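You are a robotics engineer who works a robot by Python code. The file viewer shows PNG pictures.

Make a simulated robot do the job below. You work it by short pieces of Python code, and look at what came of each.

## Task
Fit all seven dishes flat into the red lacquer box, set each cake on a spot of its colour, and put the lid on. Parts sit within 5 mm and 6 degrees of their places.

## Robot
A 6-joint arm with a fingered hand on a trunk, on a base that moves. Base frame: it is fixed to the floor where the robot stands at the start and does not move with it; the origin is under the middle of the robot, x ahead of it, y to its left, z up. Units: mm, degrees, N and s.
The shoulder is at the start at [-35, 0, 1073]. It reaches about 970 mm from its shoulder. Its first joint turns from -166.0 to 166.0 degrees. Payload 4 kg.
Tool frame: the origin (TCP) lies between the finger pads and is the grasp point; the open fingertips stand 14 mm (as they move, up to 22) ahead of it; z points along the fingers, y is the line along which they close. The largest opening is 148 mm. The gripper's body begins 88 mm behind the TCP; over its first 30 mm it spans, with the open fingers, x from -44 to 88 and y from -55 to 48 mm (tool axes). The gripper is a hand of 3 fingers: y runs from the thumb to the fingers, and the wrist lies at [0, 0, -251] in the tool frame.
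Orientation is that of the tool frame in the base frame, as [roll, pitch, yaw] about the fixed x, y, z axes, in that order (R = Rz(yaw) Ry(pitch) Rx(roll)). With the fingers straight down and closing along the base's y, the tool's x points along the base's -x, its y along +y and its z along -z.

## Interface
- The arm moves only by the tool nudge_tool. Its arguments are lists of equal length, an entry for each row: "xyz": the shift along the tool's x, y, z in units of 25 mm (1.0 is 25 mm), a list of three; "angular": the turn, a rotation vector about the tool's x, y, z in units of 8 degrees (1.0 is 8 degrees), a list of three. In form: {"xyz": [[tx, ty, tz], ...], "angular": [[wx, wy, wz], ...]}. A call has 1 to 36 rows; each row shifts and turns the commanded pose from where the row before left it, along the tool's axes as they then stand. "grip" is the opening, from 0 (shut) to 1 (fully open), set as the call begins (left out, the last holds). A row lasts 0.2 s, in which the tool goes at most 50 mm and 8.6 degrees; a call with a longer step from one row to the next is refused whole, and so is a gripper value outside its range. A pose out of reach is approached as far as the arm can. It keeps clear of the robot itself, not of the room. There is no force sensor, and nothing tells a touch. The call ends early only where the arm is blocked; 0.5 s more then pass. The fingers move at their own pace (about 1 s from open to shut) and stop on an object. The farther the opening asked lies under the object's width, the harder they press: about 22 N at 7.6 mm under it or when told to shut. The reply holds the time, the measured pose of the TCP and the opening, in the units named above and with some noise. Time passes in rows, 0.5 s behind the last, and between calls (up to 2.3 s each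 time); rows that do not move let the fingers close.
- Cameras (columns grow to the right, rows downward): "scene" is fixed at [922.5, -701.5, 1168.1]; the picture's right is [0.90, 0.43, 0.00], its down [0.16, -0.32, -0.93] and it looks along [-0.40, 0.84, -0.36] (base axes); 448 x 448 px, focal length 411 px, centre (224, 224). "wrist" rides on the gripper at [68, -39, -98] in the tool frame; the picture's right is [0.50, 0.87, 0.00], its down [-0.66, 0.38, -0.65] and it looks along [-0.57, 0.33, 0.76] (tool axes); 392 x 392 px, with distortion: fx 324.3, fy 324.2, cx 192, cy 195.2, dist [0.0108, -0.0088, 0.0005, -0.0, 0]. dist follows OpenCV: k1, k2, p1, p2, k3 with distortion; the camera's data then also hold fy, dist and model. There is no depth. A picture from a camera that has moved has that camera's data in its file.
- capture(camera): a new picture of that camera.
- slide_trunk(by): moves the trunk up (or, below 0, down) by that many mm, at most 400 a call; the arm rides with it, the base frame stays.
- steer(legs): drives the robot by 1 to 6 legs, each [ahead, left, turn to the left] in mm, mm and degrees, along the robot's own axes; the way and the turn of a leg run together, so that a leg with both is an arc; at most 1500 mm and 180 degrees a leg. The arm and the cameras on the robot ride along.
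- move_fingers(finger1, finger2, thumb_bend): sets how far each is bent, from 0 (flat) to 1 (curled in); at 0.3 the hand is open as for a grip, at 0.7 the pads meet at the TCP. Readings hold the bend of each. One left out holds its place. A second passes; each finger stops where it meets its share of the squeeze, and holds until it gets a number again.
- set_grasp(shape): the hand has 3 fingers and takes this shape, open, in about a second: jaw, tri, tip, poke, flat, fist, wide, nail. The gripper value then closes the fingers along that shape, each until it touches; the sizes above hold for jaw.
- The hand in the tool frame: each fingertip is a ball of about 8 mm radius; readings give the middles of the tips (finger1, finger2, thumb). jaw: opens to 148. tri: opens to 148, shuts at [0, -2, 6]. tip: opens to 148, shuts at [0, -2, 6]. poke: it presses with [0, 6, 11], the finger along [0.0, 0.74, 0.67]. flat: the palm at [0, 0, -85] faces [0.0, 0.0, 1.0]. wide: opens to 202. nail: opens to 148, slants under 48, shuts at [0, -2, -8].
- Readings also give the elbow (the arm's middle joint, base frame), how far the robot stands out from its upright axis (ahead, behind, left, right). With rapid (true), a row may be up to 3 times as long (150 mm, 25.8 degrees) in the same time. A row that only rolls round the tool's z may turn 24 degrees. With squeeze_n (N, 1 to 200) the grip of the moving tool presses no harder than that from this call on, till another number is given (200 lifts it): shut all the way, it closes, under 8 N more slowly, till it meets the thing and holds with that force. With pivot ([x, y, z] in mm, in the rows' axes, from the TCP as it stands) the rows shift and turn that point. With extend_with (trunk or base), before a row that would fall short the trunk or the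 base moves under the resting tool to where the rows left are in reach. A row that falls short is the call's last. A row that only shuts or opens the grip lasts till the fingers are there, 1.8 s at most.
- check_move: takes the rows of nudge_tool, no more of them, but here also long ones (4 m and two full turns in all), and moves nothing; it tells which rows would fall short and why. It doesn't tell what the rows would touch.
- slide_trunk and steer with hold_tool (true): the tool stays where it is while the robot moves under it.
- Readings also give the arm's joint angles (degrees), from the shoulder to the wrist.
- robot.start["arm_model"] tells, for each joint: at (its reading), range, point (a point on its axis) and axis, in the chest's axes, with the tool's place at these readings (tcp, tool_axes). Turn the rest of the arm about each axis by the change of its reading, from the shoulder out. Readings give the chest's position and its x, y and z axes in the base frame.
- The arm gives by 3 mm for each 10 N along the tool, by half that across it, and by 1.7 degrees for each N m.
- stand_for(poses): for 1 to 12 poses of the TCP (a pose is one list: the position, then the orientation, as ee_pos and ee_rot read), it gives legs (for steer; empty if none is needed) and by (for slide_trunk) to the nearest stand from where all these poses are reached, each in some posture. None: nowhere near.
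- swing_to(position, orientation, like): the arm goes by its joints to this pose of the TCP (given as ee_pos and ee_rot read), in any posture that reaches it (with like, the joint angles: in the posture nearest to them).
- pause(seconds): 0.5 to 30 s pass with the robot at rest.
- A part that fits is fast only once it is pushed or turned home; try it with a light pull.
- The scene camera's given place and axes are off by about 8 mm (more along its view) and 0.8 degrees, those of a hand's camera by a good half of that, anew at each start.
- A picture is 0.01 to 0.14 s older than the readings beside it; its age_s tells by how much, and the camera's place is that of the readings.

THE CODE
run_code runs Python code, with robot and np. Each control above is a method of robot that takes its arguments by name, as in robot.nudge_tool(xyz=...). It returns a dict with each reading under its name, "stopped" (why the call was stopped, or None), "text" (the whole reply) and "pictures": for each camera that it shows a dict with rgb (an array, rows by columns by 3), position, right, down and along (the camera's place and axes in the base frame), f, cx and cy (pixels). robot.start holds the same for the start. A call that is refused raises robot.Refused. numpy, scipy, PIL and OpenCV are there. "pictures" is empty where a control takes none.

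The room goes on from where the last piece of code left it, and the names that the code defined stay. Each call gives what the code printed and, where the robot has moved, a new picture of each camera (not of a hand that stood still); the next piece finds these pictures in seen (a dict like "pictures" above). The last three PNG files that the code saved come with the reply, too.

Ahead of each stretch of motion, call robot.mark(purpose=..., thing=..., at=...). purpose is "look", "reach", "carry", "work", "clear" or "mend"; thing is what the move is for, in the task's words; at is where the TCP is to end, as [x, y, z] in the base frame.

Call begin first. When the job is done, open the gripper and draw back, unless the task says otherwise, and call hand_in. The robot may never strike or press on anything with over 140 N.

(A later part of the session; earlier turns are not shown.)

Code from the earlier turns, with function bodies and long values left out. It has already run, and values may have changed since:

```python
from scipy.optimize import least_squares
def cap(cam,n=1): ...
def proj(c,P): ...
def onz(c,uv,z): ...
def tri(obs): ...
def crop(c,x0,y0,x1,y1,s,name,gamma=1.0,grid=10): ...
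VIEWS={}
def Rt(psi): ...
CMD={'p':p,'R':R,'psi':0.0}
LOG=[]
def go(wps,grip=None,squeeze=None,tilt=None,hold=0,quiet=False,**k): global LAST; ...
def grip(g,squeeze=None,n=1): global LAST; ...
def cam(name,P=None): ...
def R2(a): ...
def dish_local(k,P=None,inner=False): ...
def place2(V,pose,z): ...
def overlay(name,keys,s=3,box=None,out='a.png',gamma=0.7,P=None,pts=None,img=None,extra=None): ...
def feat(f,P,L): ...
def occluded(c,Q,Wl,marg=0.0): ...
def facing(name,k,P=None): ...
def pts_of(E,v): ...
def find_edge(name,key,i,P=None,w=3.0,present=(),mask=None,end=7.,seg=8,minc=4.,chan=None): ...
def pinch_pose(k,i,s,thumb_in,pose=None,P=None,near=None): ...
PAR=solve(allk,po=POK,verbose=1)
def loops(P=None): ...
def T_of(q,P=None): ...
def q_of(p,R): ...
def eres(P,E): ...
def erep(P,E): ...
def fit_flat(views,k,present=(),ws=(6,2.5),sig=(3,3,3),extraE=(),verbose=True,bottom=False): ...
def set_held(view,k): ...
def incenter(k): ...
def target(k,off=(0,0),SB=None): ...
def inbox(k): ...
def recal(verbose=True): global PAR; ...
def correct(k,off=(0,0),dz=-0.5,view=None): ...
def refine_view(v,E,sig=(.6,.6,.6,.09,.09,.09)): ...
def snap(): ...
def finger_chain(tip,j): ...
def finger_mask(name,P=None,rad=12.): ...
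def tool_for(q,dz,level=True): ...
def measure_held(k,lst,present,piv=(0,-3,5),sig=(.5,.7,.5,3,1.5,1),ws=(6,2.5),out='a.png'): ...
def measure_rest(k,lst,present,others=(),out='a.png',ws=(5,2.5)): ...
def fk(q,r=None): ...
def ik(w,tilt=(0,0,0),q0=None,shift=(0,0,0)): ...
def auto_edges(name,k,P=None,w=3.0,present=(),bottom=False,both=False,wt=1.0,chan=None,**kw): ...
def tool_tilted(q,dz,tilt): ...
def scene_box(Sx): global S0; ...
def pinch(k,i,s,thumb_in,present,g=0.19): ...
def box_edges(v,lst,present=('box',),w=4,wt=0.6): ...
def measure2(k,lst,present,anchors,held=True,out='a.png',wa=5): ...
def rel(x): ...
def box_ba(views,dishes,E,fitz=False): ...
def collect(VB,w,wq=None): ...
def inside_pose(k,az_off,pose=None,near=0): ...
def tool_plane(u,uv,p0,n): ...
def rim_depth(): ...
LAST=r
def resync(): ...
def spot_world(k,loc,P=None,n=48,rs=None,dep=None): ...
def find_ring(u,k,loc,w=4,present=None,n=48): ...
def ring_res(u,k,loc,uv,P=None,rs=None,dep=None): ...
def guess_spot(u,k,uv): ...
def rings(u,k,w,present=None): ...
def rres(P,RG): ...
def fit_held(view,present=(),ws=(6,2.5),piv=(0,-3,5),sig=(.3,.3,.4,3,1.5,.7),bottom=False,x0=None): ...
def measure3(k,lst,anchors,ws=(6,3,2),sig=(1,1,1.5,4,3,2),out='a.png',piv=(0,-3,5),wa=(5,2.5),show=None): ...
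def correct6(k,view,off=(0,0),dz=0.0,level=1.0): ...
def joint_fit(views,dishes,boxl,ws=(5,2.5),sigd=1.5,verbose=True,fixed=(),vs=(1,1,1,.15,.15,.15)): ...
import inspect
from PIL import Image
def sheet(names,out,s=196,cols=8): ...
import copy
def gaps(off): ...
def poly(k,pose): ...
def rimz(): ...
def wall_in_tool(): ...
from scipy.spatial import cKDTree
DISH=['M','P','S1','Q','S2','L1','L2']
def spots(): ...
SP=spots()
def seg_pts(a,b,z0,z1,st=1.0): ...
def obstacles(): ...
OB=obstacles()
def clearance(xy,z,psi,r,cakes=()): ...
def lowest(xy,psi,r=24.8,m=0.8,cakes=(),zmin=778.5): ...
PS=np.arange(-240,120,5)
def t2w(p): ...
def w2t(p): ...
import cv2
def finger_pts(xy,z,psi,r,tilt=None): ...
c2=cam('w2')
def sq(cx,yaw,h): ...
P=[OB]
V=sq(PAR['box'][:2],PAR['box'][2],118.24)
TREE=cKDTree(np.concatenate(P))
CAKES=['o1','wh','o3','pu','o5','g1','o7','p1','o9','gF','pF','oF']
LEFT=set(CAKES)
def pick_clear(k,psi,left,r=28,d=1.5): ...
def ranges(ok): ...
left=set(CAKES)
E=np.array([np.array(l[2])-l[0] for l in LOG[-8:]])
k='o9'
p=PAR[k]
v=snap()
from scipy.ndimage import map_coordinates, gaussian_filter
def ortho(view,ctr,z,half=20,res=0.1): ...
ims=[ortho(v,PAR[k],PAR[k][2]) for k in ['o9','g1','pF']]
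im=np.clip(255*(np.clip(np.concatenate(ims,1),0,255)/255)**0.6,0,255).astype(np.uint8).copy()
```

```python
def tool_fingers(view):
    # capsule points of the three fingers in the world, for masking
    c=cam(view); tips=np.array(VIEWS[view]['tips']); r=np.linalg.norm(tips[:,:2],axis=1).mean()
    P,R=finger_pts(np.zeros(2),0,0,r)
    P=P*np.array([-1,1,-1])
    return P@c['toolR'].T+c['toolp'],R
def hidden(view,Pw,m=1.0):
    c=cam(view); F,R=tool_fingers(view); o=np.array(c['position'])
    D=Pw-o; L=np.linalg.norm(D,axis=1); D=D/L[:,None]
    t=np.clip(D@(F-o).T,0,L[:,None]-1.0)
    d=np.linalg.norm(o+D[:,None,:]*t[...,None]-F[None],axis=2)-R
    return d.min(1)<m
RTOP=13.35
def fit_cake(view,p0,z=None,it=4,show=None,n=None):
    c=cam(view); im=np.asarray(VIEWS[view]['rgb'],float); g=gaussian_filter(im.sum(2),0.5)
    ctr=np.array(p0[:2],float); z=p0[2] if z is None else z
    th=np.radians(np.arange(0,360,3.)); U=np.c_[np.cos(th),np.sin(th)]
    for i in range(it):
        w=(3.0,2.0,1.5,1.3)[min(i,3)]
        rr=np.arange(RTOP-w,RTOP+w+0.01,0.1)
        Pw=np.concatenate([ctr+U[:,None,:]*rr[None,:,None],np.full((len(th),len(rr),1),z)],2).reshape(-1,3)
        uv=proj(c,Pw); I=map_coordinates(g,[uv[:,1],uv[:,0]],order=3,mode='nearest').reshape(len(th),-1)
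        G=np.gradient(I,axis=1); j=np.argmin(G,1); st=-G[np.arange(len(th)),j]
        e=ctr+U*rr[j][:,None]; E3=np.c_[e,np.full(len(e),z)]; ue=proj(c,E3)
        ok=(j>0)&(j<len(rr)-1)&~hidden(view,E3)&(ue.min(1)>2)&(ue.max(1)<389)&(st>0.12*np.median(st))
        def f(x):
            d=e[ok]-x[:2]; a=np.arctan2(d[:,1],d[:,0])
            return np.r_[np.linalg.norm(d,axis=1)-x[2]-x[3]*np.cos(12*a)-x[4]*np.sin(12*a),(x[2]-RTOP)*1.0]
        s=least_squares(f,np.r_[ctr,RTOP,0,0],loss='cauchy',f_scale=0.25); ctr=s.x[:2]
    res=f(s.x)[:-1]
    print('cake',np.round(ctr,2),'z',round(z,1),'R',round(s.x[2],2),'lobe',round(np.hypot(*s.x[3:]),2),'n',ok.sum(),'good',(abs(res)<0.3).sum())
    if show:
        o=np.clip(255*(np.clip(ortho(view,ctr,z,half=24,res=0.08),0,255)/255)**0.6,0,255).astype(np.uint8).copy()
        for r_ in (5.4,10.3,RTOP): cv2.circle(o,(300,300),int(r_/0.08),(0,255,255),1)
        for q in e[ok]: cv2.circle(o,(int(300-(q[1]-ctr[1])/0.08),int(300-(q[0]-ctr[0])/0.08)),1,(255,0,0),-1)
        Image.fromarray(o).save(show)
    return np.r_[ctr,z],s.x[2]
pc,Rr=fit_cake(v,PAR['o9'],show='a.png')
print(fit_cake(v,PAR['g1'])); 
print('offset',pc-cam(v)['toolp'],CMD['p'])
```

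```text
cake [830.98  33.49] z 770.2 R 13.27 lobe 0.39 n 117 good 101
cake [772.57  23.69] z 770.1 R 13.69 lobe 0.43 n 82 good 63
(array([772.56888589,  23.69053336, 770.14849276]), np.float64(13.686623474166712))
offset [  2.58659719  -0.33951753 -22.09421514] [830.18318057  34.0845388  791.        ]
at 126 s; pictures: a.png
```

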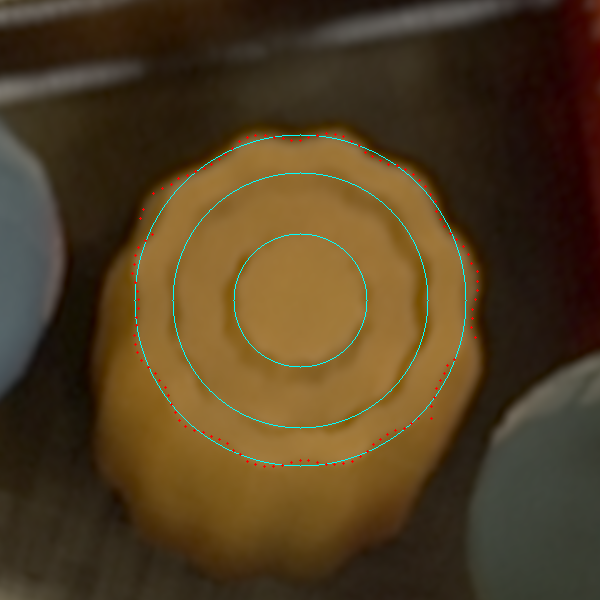

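```python
c=cam(v)
for zz in (754,755,756,757):
    q=np.ravel(onz(c,np.array([203.,105.5]),zz)); print(zz,round(np.linalg.norm(q[:2]-pc[:2]),2))
off=pc-c['toolp']; DG=2.3
t=CMD['p']+off+np.array([0,0,5.9-DG])
go([(t[0],t[1],t[2],-50)])
v=snap()
pc2,_=fit_cake(v,pc,show='a.png')
print('offset',pc2-cam(v)['toolp'])
```

```text
754 15.61
755 16.08
756 16.55
757 17.02
t 126.6 rows 2 stopped None pos [833.   32.7 773.3] err [ 0.2 -1.   0.8] rot err [ 0.23  0.19 -0.2 ] open 39.9 q [-0.8, 56.6, 0.0, 58.3, 0.1, 55.5, -39.2]
view w63
cake [831.44  33.51] z 770.2 R 13.21 lobe 0.42 n 119 good 100
offset [ 0.02343626  0.40212204 -2.1888733 ]
at 127 s; pictures: scene, wrist, a.png
```

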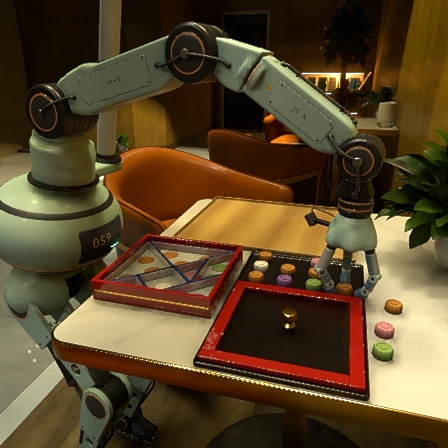

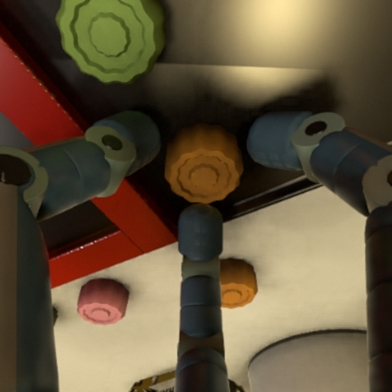

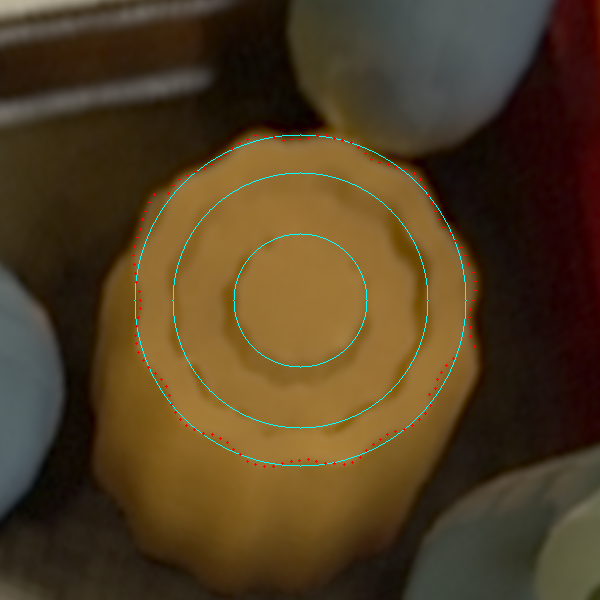

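```python
sp=SP['L1a'][2]
robot.mark(purpose='carry',thing='orange cake',at=[float(sp[0]),float(sp[1]),787.0])
grip(0,squeeze=5)
v=snap()
pc3,_=fit_cake(v,pc2,show='a.png')
print('offset',pc3-cam(v)['toolp'])
```

```text
t 127.7 grip: open 26.3 tips [[17.4, 9.4, 5.8], [-18.3, 10.3, 6.0], [0.8, -19.8, 5.8]] err [-0.1 -1.   0.9] [ 0.15  0.13 -0.2 ] None
view w64
cake [832.53  33.13] z 770.2 R 13.31 lobe 0.38 n 98 good 81
offset [ 1.37907617  0.03093922 -2.31107676]
at 128 s; pictures: scene, wrist, a.png
```

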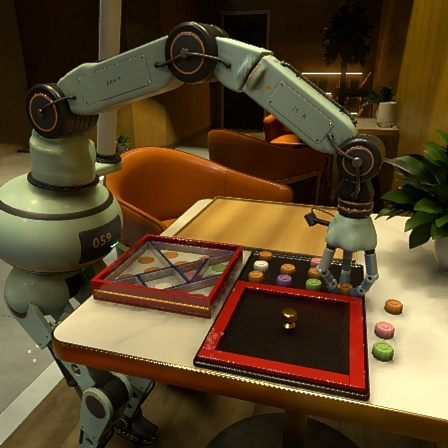

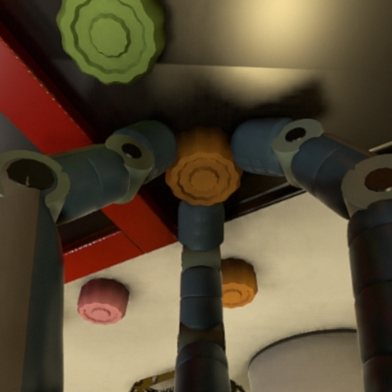

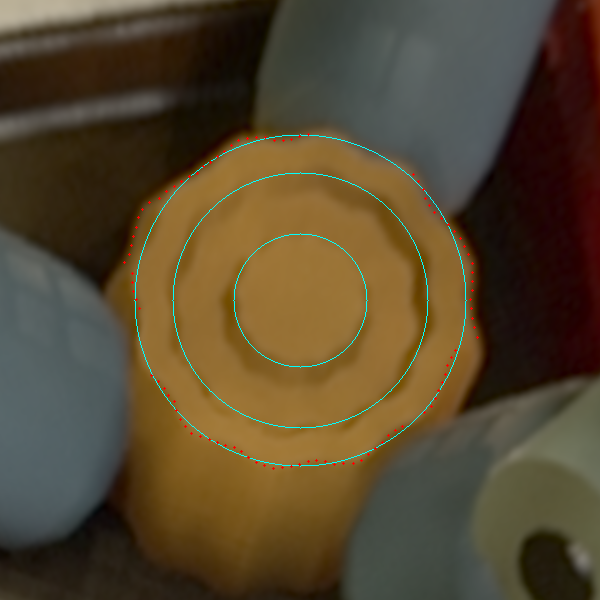

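```python
c=cam(v); CK=c['toolR'].T@(pc3-c['toolp']); print('cake in tool',CK)
def tool_over(xy,psi,ck): return np.array(xy[:2])-(Rt(psi)@ck)[:2]
t=tool_over(sp,10,CK); print(t)
go([(CMD['p'][0],CMD['p'][1],822,-50),(t[0],t[1],822,10),(t[0],t[1],800,10)],rad=22)
v=snap()
c=cam(v); p0=c['toolp']+c['toolR']@CK
pc,_=fit_cake(v,p0,show='b.png')
print('cake in tool',c['toolR'].T@(pc-c['toolp']))
overlay(v,['box.it','box.ot']+[k+'.ot' for k in DISH],out='a.png')
```

```text
cake in tool [-0.8720577   1.0785761   2.30652835]
[490.09113746  -7.96592534]
t 130.6 rows 12 stopped None pos [487.5  -6.6 800.8] err [-2.6  1.4  0.8] rot err [-0.1  -0.02 -0.1 ] open 25.8 q [5.4, 19.3, 0.0, 139.5, 3.8, 11.6, -109.2]
view w65
cake [488.34  -5.57] z 798.9 R 13.31 lobe 0.31 n 79 good 54
cake in tool [-0.82887016  0.99850151  2.30678175]
at 131 s; pictures: scene, wrist, b.png, a.png
```

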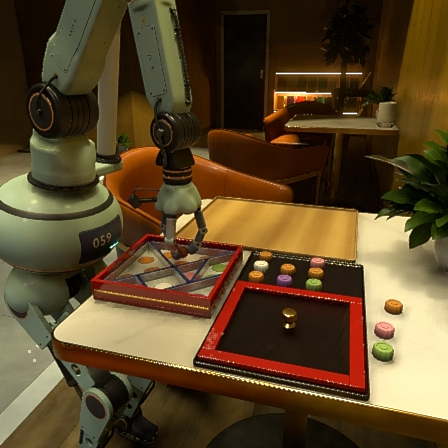

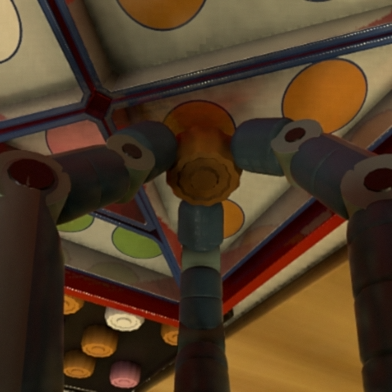

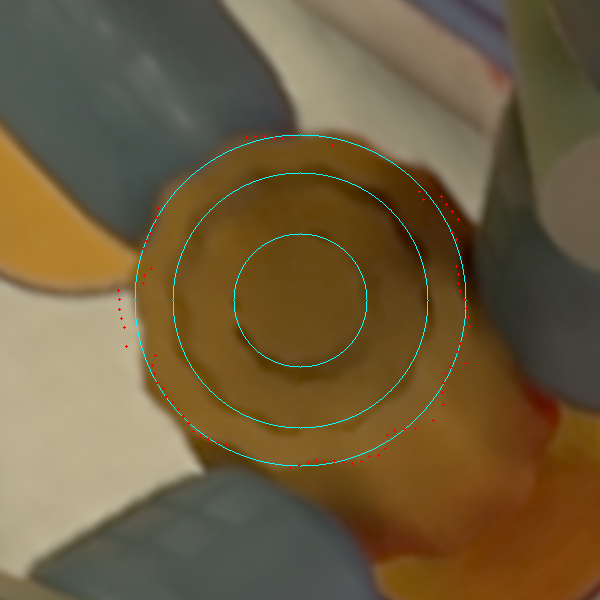

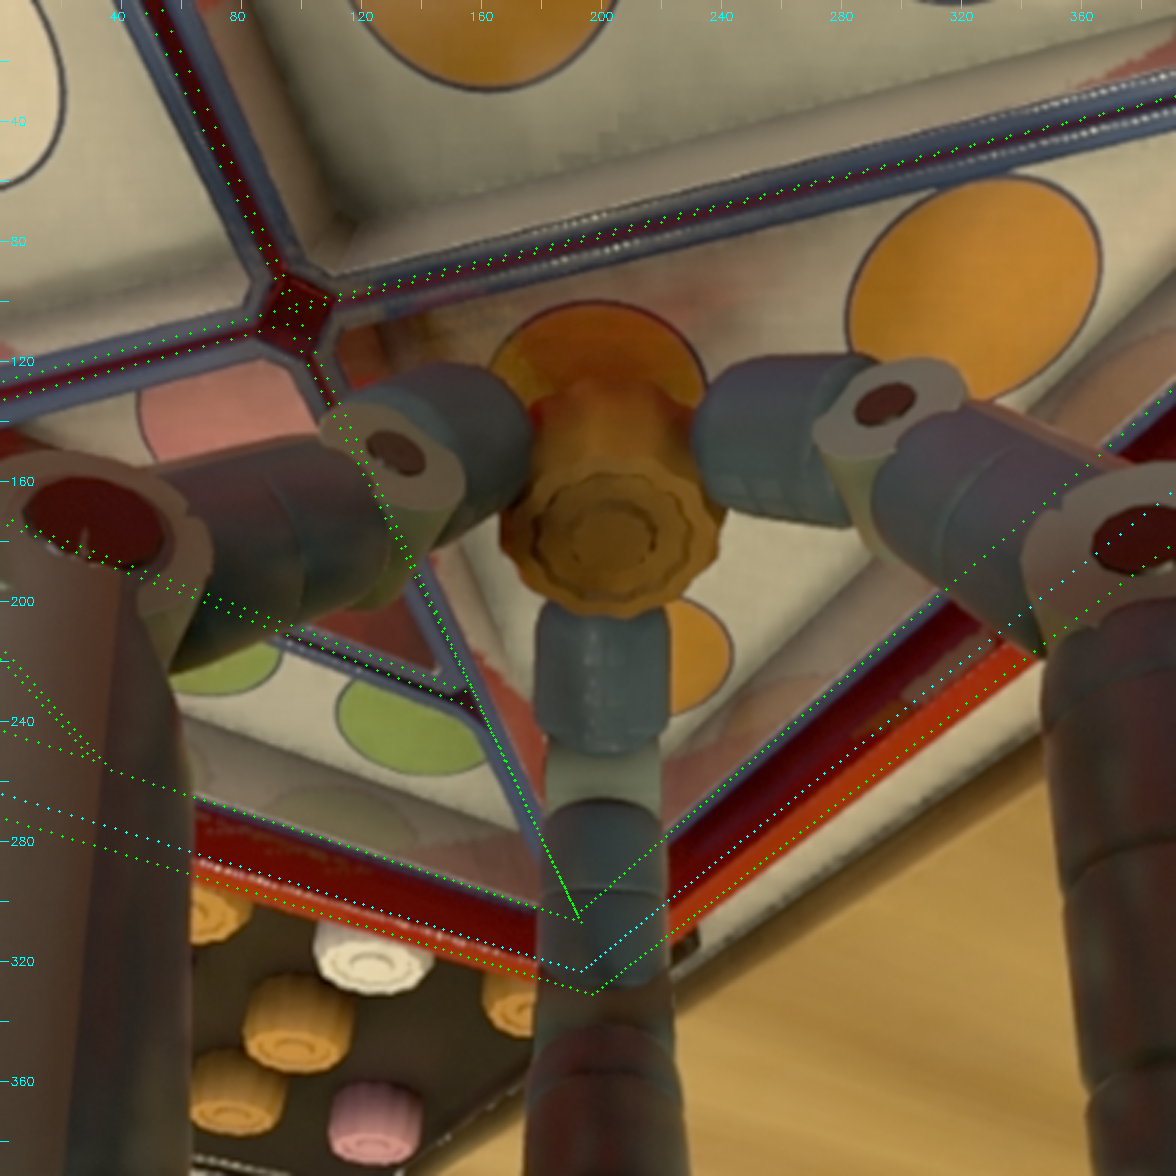

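```python
BL={'w61':[('box.it',0),('box.ot',0)],'w65':[('box.it',1),('box.ot',1),('box.it',2),('box.ot',2)]}
joint_fit(['w61','w65'],DISH,BL,ws=(5,3,2))
SP=spots()
c=cam(v); pc=c['toolp']+c['toolR']@CK
print('cake',pc,'spot',SP['L1a'][2],'tool',c['toolp'],CMD['p'])
overlay(v,['box.it','box.ot']+[k+'.it' for k in DISH],out='a.png',pts=np.concatenate([proj(c,spot_world(s[0],s[1])[0]) for s in SP.values()]))
```

```text
Traceback (most recent call last):
  File "code106", line 2, in <module>
    joint_fit(['w61','w65'],DISH,BL,ws=(5,3,2))
    ~~~~~~~~~^^^^^^^^^^^^^^^^^^^^^^^^^^^^^^^^^^
  File "code75", line 19, in joint_fit
    E+=box_edges(u,boxl,present=PRES,w=min(w,4))
       ~~~~~~~~~^^^^^^^^^^^^^^^^^^^^^^^^^^^^^^^^
  File "code46", line 4, in box_edges
    for key,i in lst:
        ^^^^^
ValueError: too many values to unpack (expected 2)
at 131 s; pictures: none, as the robot has not moved
```

```python
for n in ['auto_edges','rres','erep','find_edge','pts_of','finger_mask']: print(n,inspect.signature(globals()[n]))
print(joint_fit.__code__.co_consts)
BL=[('box.it',0),('box.ot',0),('box.it',1),('box.ot',1),('box.it',2),('box.ot',2)]
P_before=copy.deepcopy(PAR)
joint_fit(['w61','w65'],DISH,BL,ws=(5,3,2))
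SP=spots()
c=cam(v); pc=c['toolp']+c['toolR']@CK
print('cake',pc,'spot',SP['L1a'][2],'tool',c['toolp'],CMD['p'])
g=rings(v,'L1',3); print(type(g),len(g),[type(x) for x in g[0]])
```

```text
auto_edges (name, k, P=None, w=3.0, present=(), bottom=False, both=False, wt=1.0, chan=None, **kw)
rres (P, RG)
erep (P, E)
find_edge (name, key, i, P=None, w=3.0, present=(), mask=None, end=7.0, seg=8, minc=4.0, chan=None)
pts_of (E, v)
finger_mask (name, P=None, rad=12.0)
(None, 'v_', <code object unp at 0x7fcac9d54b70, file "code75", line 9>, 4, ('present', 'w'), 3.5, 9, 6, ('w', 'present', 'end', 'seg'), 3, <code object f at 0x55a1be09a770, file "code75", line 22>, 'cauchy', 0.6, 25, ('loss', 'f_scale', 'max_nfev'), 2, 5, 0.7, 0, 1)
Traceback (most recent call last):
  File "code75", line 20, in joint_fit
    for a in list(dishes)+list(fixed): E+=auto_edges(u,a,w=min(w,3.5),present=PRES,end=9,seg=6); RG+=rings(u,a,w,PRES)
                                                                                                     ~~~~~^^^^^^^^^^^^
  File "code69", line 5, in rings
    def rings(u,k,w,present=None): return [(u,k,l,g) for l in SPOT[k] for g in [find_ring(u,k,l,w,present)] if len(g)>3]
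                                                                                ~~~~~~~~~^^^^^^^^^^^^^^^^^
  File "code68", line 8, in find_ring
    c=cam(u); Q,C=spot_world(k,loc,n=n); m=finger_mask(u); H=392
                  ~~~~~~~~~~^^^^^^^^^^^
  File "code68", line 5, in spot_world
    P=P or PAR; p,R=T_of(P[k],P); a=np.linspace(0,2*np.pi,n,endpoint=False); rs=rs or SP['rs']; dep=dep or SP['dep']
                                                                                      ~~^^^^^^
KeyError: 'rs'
at 131 s; pictures: none, as the robot has not moved
```

```python
import types
SP={'rs':17.9,'dep':17.8}
mine={'P','E','S','R','c','w','q','t','p','m','s','g','PS','LOW','OB','TREE','JN','CK','DG','BL','poly','gaps','sq','ranges','hidden','ortho','sheet','H0','P0','P1','W1','V','L','LEFT','CAKES','DISH','lowest','clearance','obstacles','spots','rimz','img','im','n','k','v','xy','psi','off','sp','pc','left','seg_pts','finger_pts','t2w','w2t','J','ps','names'}
def allnames(co):
    import dis
    s={i.argval for i in dis.get_instructions(co) if i.opname=='LOAD_GLOBAL'}
    for k_ in co.co_consts:
        if isinstance(k_,types.CodeType): s|=allnames(k_)
    return s
for n_,f_ in list(globals().items()):
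    if isinstance(f_,types.FunctionType) and f_.__code__.co_filename.startswith('code') and int(f_.__code__.co_filename[4:])<77:
        x=allnames(f_.__code__)&mine
        if x: print(n_,x)
PAR.update(copy.deepcopy(P_before))
joint_fit(['w61','w65'],DISH,BL,ws=(5,3,2))
SPOTS=spots()
c=cam(v); pc=c['toolp']+c['toolR']@CK
print('cake',pc,'spot',SPOTS['L1a'][2],'tool',c['toolp'],CMD['p'])
def show(view,out='a.png',box=None,s=3):
    c=cam(view); im=np.clip(255*(np.asarray(VIEWS[view]['rgb'],float)/255)**0.7,0,255).astype(np.uint8)
    im=cv2.resize(im,None,fx=s,fy=s,interpolation=cv2.INTER_CUBIC)
    def dots(Pw,col):
        ok=(Pw-c['position'])@np.array(c['along'])>20
        for u_ in proj(c,Pw[ok]):
            if -5<u_[0]<400 and -5<u_[1]<400: cv2.circle(im,(int((u_[0]+0.5)*s),int((u_[1]+0.5)*s)),1,col,-1)
    for n_,s_ in SPOTS.items(): dots(spot_world(s_[0],s_[1])[0],(255,255,255))
    for k_ in DISH:
        V=place2(dish_local(k_,inner=True),PAR[k_][:3],0)[:,:2]
        for i in range(len(V)): dots(seg_pts(V[i],V[(i+1)%len(V)],778,778.8,st=3),(0,255,0))
    V=sq(PAR['box'][:2],PAR['box'][2],110.53)
    for i in range(4): dots(seg_pts(V[i],V[(i+1)%4],789.5,790.2,st=3),(0,255,255))
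    Image.fromarray(im).save(out)
show(v)
```

```text
recal {'CAKES'}
{'M': [-0.17, -0.01, 0.79], 'P': [0.15, 1.14, 0.15], 'S1': [0.27, -0.46, 1.51], 'Q': [-0.04, -0.35, 0.5], 'S2': [0.61, -1.21, 0.15], 'L1': [-0.63, -2.37, 0.1], 'L2': [-1.18, -0.75, 0.09]}
{'w61': [0.42, -1.39, 0.23, -0.04, -0.03, -0.03], 'w65': [0.11, -0.58, -1.61, -0.06, -0.06, 0.03]}
[('w65', 'P.ot', 1, 14, 0.7, 0.1)] [('w61', 'M', 20, -0.6, 0.2), ('w61', 'P', 35, 0.0, 0.2), ('w61', 'Q', 18, 0.2, 0.2), ('w61', 'S2', 6, 0.2, 0.9), ('w61', 'L1', 19, 0.2, 0.1), ('w61', 'L1', 22, -0.0, 0.1), ('w61', 'L1', 31, -0.0, 0.3), ('w61', 'L2', 11, -0.2, 0.1), ('w65', 'P', 5, -0.2, 0.1), ('w65', 'P', 22, -0.3, 0.4), ('w65', 'Q', 10, -0.1, 0.1), ('w65', 'L1', 16, -0.0, 0.1), ('w65', 'L1', 31, -0.0, 0.1), ('w65', 'L1', 17, -0.0, 0.1), ('w65', 'L2', 15, 0.0, 0.1)]
cake [488.47763537  -6.06789233 797.33441136] spot [490.88091661  -6.86319025 760.99      ] tool [487.80326226  -7.27212418 799.64502397] [490.09113746  -7.96592534 800.        ]
at 131 s; pictures: a.png
```

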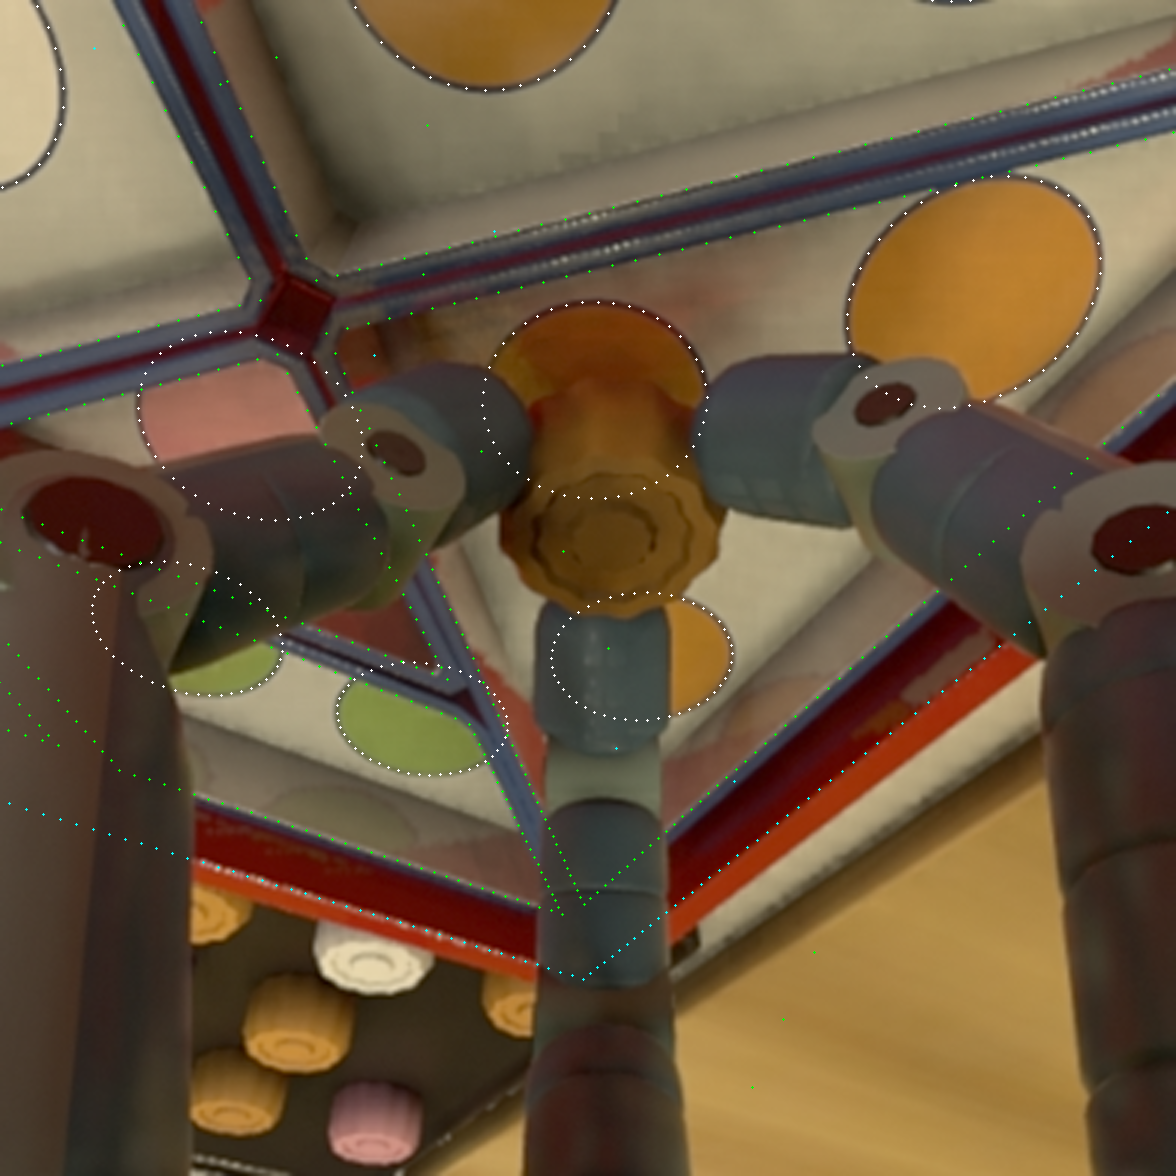

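```python
PAR['S2']=P_before['S2'].copy(); SPOTS=spots()
def rebuild():
    global TREE,OB
    OB=obstacles(); P_=[OB]
    for h in (118.9,116,113,110,107):
        V=sq(PAR['lid'][:2],PAR['lid'][2],h)
        for i in range(4): P_.append(seg_pts(V[i],V[(i+1)%4],757 if h>118 else 764.5,765.4))
    V=sq(PAR['box'][:2],PAR['box'][2],118.24)
    for i in range(4): P_.append(seg_pts(V[i],V[(i+1)%4],755,790))
    TREE=cKDTree(np.concatenate(P_))
rebuild()
CK2=CK+np.array([0.25,-0.15,-0.3])
t=tool_over(SPOTS['L1a'][2],10,CK2)
zl=lowest(t,10,r=24,m=0.5); print(t,zl)
d=np.r_[t,zl]-c['toolp']; print(d)
n_=CMD['p']+d
go([(n_[0],n_[1],n_[2]+7,10),(n_[0],n_[1],n_[2],10)],rad=3)
v=snap()
joint_fit([v],[],BL,fixed=DISH,ws=(4,2))
c=cam(v); pc=c['toolp']+c['toolR']@CK2
print('cake-spot',pc-SPOTS['L1a'][2],'tool',c['toolp'])
```

```text
[490.42955491  -7.88567838] 787.5
[  2.62629265  -0.6135542  -12.14502397]
t 131.3 rows 1 stopped None pos [491.3  -7.8 788.3] err [-1.4  0.8  0.4] rot err [-0.1  -0.02 -0.2 ] open 25.8 q [5.4, 21.7, 0.0, 138.8, 4.5, 9.8, -109.9]
view w66
{}
{'w66': [0.24, 0.08, -0.27, -0.09, -0.12, -0.02]}
[('w66', 'P.ot', 1, 14, 0.7, 0.0)] [('w66', 'P', 19, -0.3, 0.3), ('w66', 'Q', 7, -0.2, 0.1), ('w66', 'L1', 12, -0.2, 0.1), ('w66', 'L1', 23, -0.0, 0.1), ('w66', 'L1', 20, -0.0, 0.1), ('w66', 'L2', 16, -0.0, 0.1)]
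cake-spot [ 0.2536849   0.01586758 24.07590784] tool [490.68078882  -7.85952147 787.07709481]
at 131 s; pictures: scene, wrist
```

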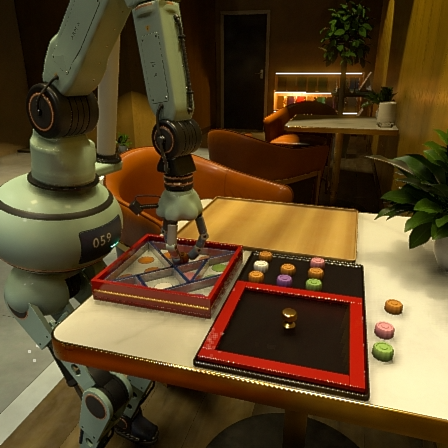

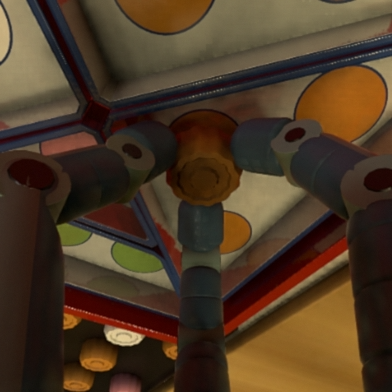

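```python
robot.mark(purpose='clear',thing='orange cake',at=[float(CMD['p'][0]),float(CMD['p'][1]),820.0])
grip(0.215)
v=snap()
joint_fit([v],[],BL,fixed=DISH,ws=(4,2),verbose=False)
sp=SPOTS['L1a'][2]
for zt in (775.5,777.3):
    pc,Rr=fit_cake(v,np.r_[sp[:2],zt],show='b.png'); print(pc-sp)
show(v)
```

```text
t 132.0 grip: open 31.4 tips [[19.7, 12.0, 5.3], [-19.4, 11.2, 4.8], [-0.5, -22.8, 5.9]] err [-1.4  0.7  0.5] [-0.2  -0.03 -0.2 ] None
view w67
cake [491.71  -6.97] z 775.5 R 12.85 lobe 0.11 n 92 good 52
[ 0.82721482 -0.11020992 14.51      ]
cake [490.72  -7.84] z 777.3 R 12.67 lobe 0.08 n 89 good 56
[-0.15770951 -0.98161311 16.31      ]
at 132 s; pictures: scene, wrist, b.png, a.png
```

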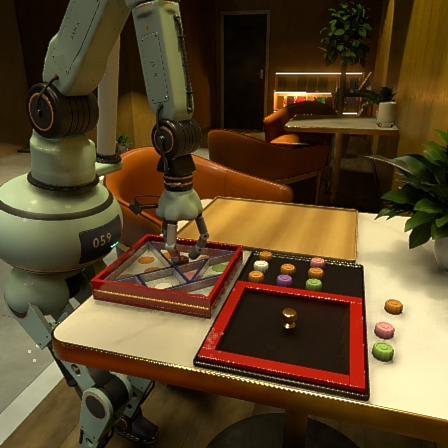

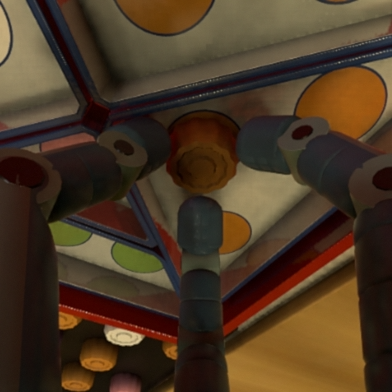

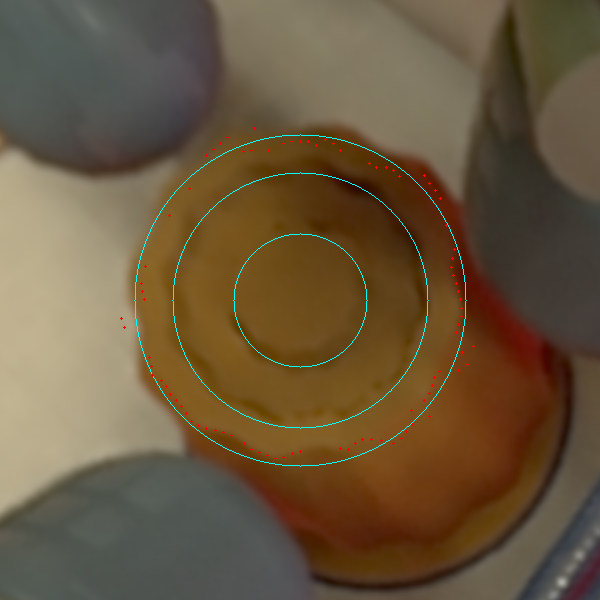

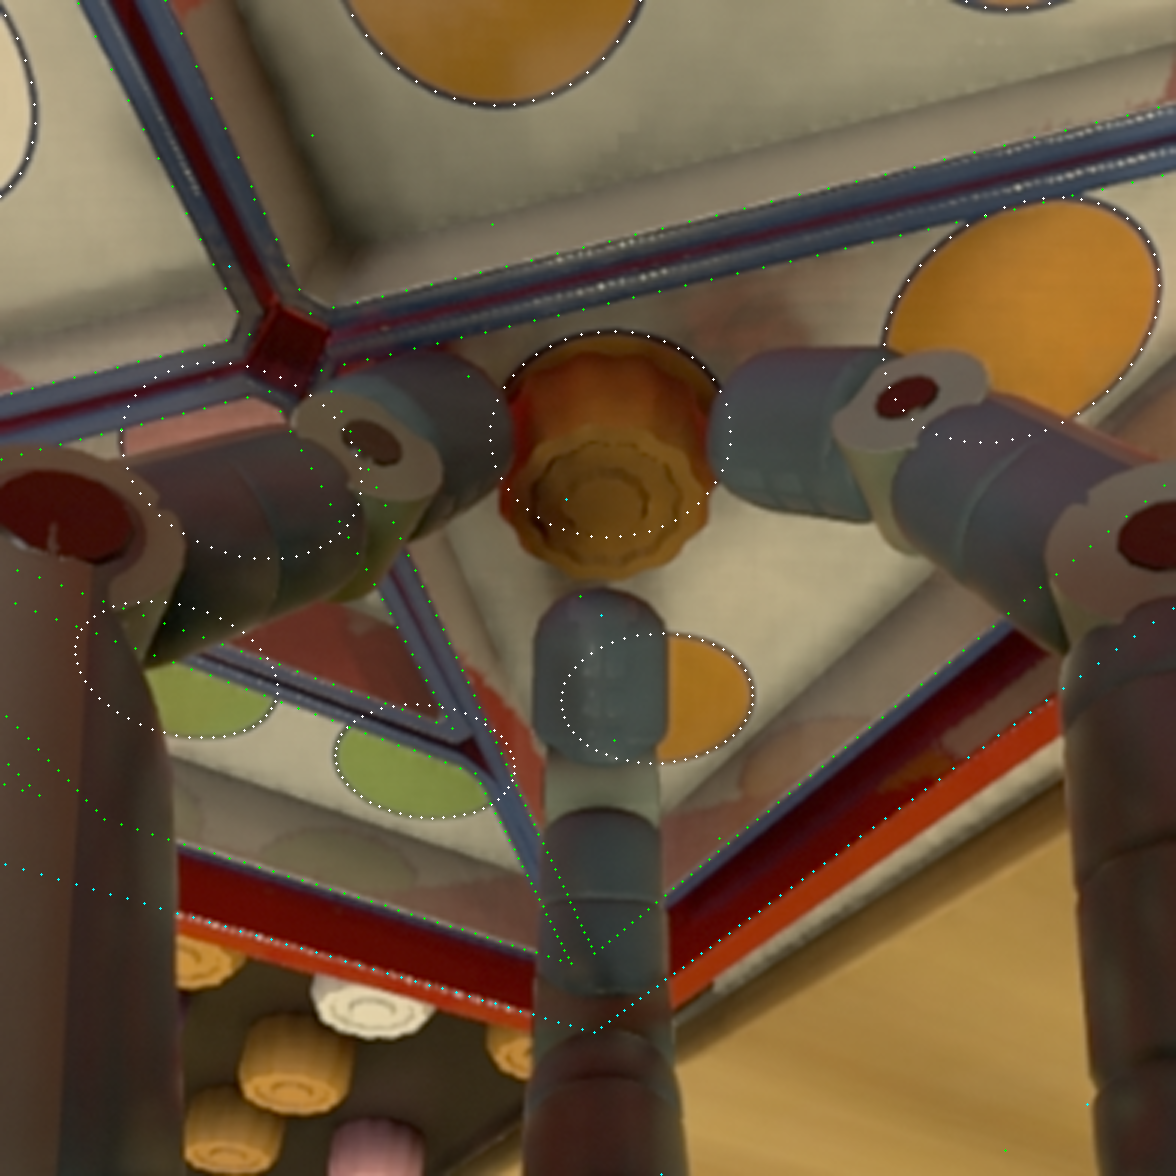

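```python
LEFT.discard('o9'); PLACED={'L1a':'o9'}
c=cap('scene',4)
crop(c,340,100,448,330,5,'a.png',gamma=0.5)
sheet(['w0','w1','w2','w46'],'b.png',s=784,cols=2)
for n in ['w0','w1','w2','w46']: print(n,np.round(cam(n)['position']))
```

```text
w0 [ 277. -247. 1133.]
w1 [ 451. -248. 1132.]
w2 [ 374.   76. 1063.]
w46 [662. 417. 912.]
at 132 s; pictures: a.png, b.png
```

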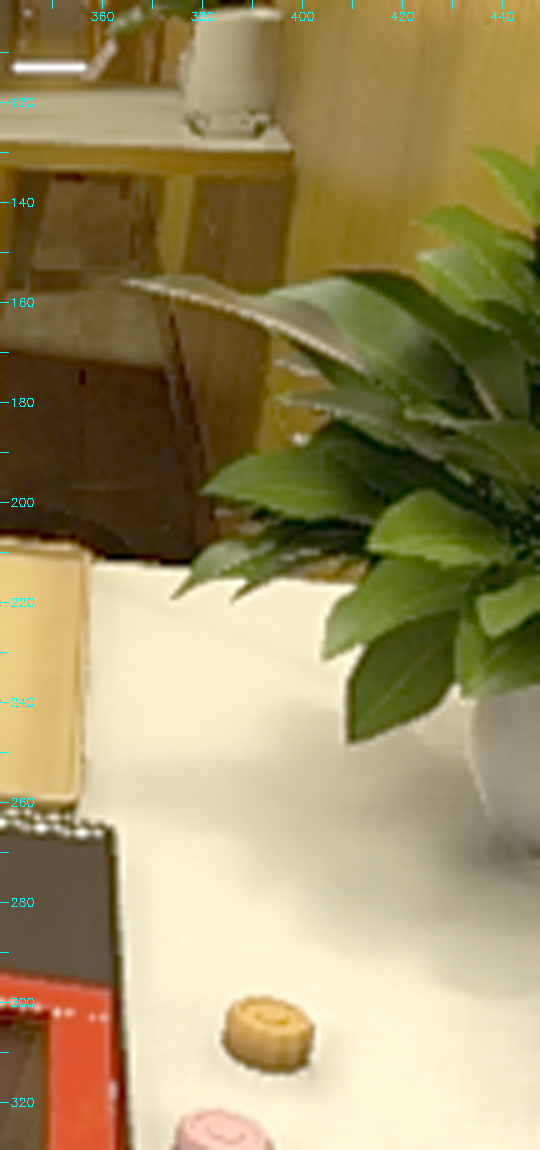

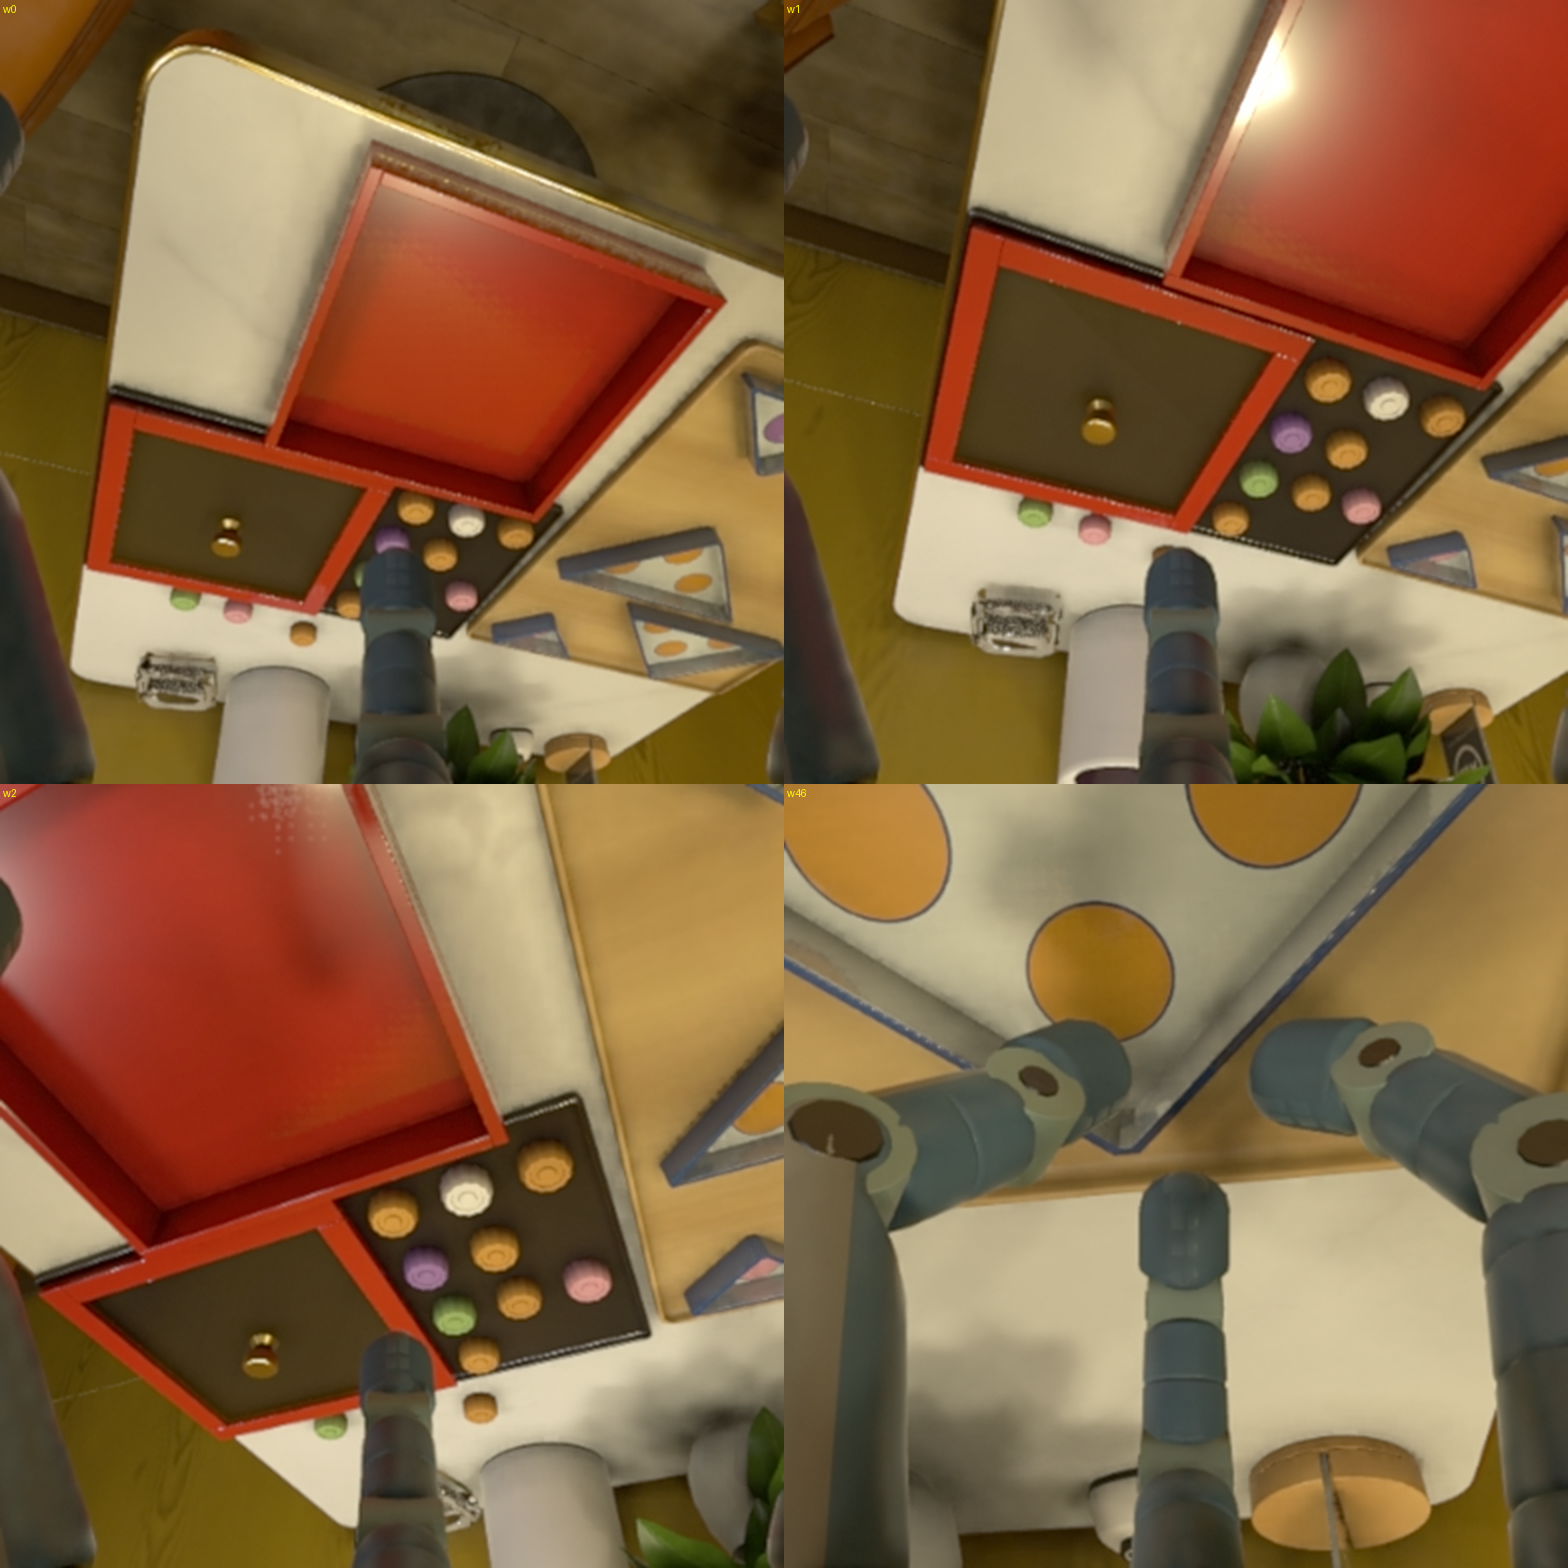

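```python
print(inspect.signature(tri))
c62=cam('w62')
for uv in [(247,340),(270,318),(300,309),(340,308),(370,316)]: print('vase',np.round(np.ravel(onz(c62,np.array(uv,float),749.5))))
for uv in [(240,343),(270,330),(302,335)]: print('vase w2',np.round(np.ravel(onz(cam('w2'),np.array(uv,float),749.5))))
for uv in [(345,335),(365,316)]: print('pot w2',np.round(np.ravel(onz(cam('w2'),np.array(uv,float),749.5))))
def tri2(obs):
    A=np.zeros((3,3));b=np.zeros(3);L=[]
    for n,uv in obs:
        c=cam(n); o=np.array(c['position']); d=np.ravel(onz(c,np.array(uv,float),600))-o; d/=np.linalg.norm(d)
        M=np.eye(3)-np.outer(d,d); A+=M; b+=M@o; L.append((M,o))
    x=np.linalg.solve(A,b); return np.round(x),[round(np.linalg.norm(M@(x-o)),1) for M,o in L]
print(tri2([('w1',(281.5,325)),('w2',(382.5,312)),('w0',(232,353.5))]))
for uv in [(409,248),(404,232),(374,219),(380,198),(364,156),(395,179),(413,207)]:
    print(uv,tri2([('w1',(281.5,325)),('w2',(382.5,312)),('scene',uv)]),tri2([('w2',(318,368)),('scene',uv)]))
print(np.round(np.ravel(onz(cam('scene'),np.array([445.,270]),749.5))))
for k in ['oF','pF','gF']:
    for n in ['w62','w63']:
        try: print(k,n,np.round(proj(cam(n),PAR[k][None]),1))
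        except Exception as e: print(e)
```

```text
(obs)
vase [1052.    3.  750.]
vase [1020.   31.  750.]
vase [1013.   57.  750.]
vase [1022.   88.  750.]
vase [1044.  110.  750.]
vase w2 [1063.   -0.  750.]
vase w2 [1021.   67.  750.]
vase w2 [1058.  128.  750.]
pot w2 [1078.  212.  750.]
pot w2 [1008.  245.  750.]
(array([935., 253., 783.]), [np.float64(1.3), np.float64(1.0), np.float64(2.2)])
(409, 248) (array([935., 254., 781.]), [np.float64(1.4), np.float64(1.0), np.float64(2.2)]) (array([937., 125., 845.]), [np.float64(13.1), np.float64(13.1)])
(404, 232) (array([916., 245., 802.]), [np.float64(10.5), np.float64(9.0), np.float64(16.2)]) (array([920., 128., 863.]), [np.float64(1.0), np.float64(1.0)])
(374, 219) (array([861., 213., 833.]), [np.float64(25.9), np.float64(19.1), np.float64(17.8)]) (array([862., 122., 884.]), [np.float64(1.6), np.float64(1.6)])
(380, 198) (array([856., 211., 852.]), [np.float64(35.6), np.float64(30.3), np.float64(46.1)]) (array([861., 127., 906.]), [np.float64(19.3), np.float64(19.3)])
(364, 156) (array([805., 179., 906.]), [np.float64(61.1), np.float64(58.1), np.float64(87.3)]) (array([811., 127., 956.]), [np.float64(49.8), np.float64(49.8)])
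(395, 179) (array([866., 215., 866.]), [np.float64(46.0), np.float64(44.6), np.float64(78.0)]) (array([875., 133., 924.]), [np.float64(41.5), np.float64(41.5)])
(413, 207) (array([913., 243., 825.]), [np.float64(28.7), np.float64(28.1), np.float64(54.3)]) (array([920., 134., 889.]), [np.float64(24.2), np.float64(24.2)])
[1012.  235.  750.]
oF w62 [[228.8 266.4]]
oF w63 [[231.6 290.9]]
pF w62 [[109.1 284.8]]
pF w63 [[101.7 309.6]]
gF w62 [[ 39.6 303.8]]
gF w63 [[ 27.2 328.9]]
at 132 s; pictures: none, as the robot has not moved
```

```python
go([(CMD['p'][0],CMD['p'][1],825,10),(CMD['p'][0]+25,CMD['p'][1]+4,828,10)],rad=12)
robot.mark(purpose='reach',thing='orange cake',at=[922.0,21.0,769.0])
b0=LAST['robot x, y, heading']
r=robot.steer(legs=[[58,-16,0]])
LAST=r; print(r['text'])
resync(); print(CMD)
```

```text
t 133.0 rows 4 stopped None pos [516.8  -5.5 827.7] err [-0.9 -0.9 -0.3] rot err [-0.21  0.06 -0.2 ] open 33.3 q [4.4, 16.6, 0.0, 134.4, 1.7, 19.4, -106.1]
time_s: 134.3
ee_pos: [574.8, -22.6, 828.8]
ee_rot: [-179.9, 0.0, -170.1]
opening: 33.3
shape: jaw
bend: [0.61, 0.61, 0.61]
fingertips: [[20.7, 11.7, 5.9], [-21.4, 11.3, 5.6], [-0.1, -24.0, 6.5]]
joint angles: [4.5, 16.5, 0.0, 134.4, 1.8, 19.3, -106.3]
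elbow: [425.3, -3.0, 1392.4]
trunk travel left (down, up): [-225.0, 92.0]
robot x, y, heading: [260.5, 6.8, -0.3]
stands out: [370.0, 302.0, 344.0, 260.0]
chest position: [195.8, 8.2, 1077.4]
chest axes: [[0.9856, -0.0056, -0.169], [0.0057, 1.0, 0.0001], [0.169, -0.0011, 0.9856]]
cmd [574.2 -21.6 827.6] 9.82 [-0.14 -0.03]
{'p': array([574.18658085, -21.58378912, 827.63630653]), 'R': array([[-0.98533759, -0.17061498,  0.00059785],
       [-0.17061595,  0.98533445, -0.00249473],
       [-0.00016345, -0.00256015, -0.99999671]]), 'psi': np.float64(9.823621714866078)}
at 134 s; pictures: scene, wrist
```

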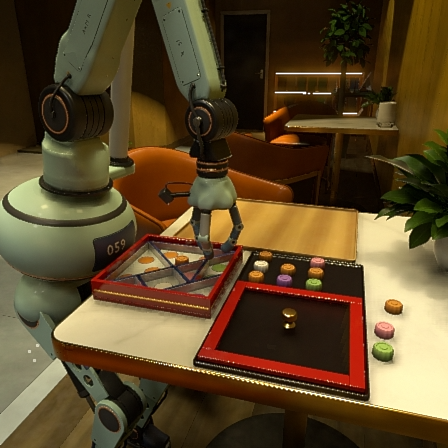

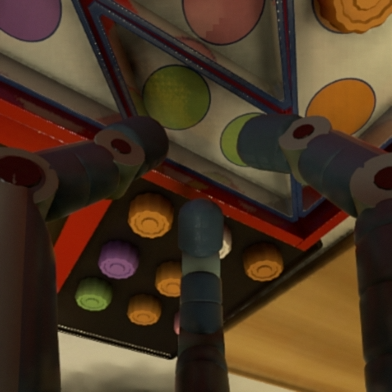

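```python
v=snap()
joint_fit([v],[],BL,fixed=DISH,ws=(6,3,2))
for k in ['o1','pu','g1','o3']:
    pc,_=fit_cake(v,PAR[k]); print(k,np.round(pc-PAR[k],1))
HC=16.0
for k in ['oF','pF','gF']: PAR[k][2]=765.4
pc,_=fit_cake('w63',PAR['pF']+np.array([1.5,-1.5,0])); PAR['pF']=pc
ZT=821.0
def hover_pick(k,psi,name,dz=21.0):
    global v
    p=PAR[k]
    robot.mark(purpose='reach',thing=name,at=[float(p[0]),float(p[1]),float(p[2]+3.7)])
    w=[(p[0],p[1],ZT,psi),(p[0],p[1],p[2]+dz,psi)]
    if CMD['p'][2]<ZT-3: w=[(CMD['p'][0],CMD['p'][1],ZT,CMD['psi'])]+w
    go(w,rad=20)
    v=snap()
    pc,Rr=fit_cake(v,p,show='b.png'); PAR[k]=pc
    print('moved',np.round(pc-p,1),'offset',np.round(pc-cam(v)['toolp'],1))
hover_pick('oF',10,'orange cake')
```

```text
view w68
{}
{'w68': [-0.13, 0.77, -1.64, -0.11, -0.03, 0.08]}
[('w68', 'box.it', 1, 31, -0.7, 0.4), ('w68', 'box.ot', 1, 5, -1.5, 0.4)] [('w68', 'M', 16, -0.3, 0.2), ('w68', 'P', 34, -0.0, 0.1), ('w68', 'P', 19, -0.2, 0.1), ('w68', 'S1', 23, 0.2, 0.1), ('w68', 'L1', 13, -0.0, 0.2), ('w68', 'L1', 32, 0.0, 0.2)]
cake [659.2    6.31] z 770.3 R 13.19 lobe 0.36 n 117 good 109
o1 [0.  0.7 0. ]
cake [716.11  15.65] z 770.5 R 13.24 lobe 0.36 n 117 good 110
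pu [0.4 0.6 0. ]
cake [773.96  25.41] z 770.1 R 13.32 lobe 0.34 n 119 good 102
g1 [1.2 1.2 0. ]
cake [643.08 105.49] z 769.8 R 13.31 lobe 0.36 n 116 good 110
o3 [-0.1  1.3  0. ]
cake [915.07 -62.43] z 765.4 R 13.07 lobe 0.36 n 69 good 64
t 137.2 rows 12 stopped None pos [921.7  20.5 787.2] err [-0.3 -0.4  0.8] rot err [-0.1  -0.02 -0.1 ] open 33.3 q [-1.4, 62.2, 0.0, 43.7, -0.4, 64.4, -98.6]
view w69
cake [921.49  20.02] z 765.4 R 12.91 lobe 0.39 n 85 good 53
moved [-0.5 -0.9  0. ] offset [  0.9  -0.4 -20.8]
at 137 s; pictures: scene, wrist, b.png
```

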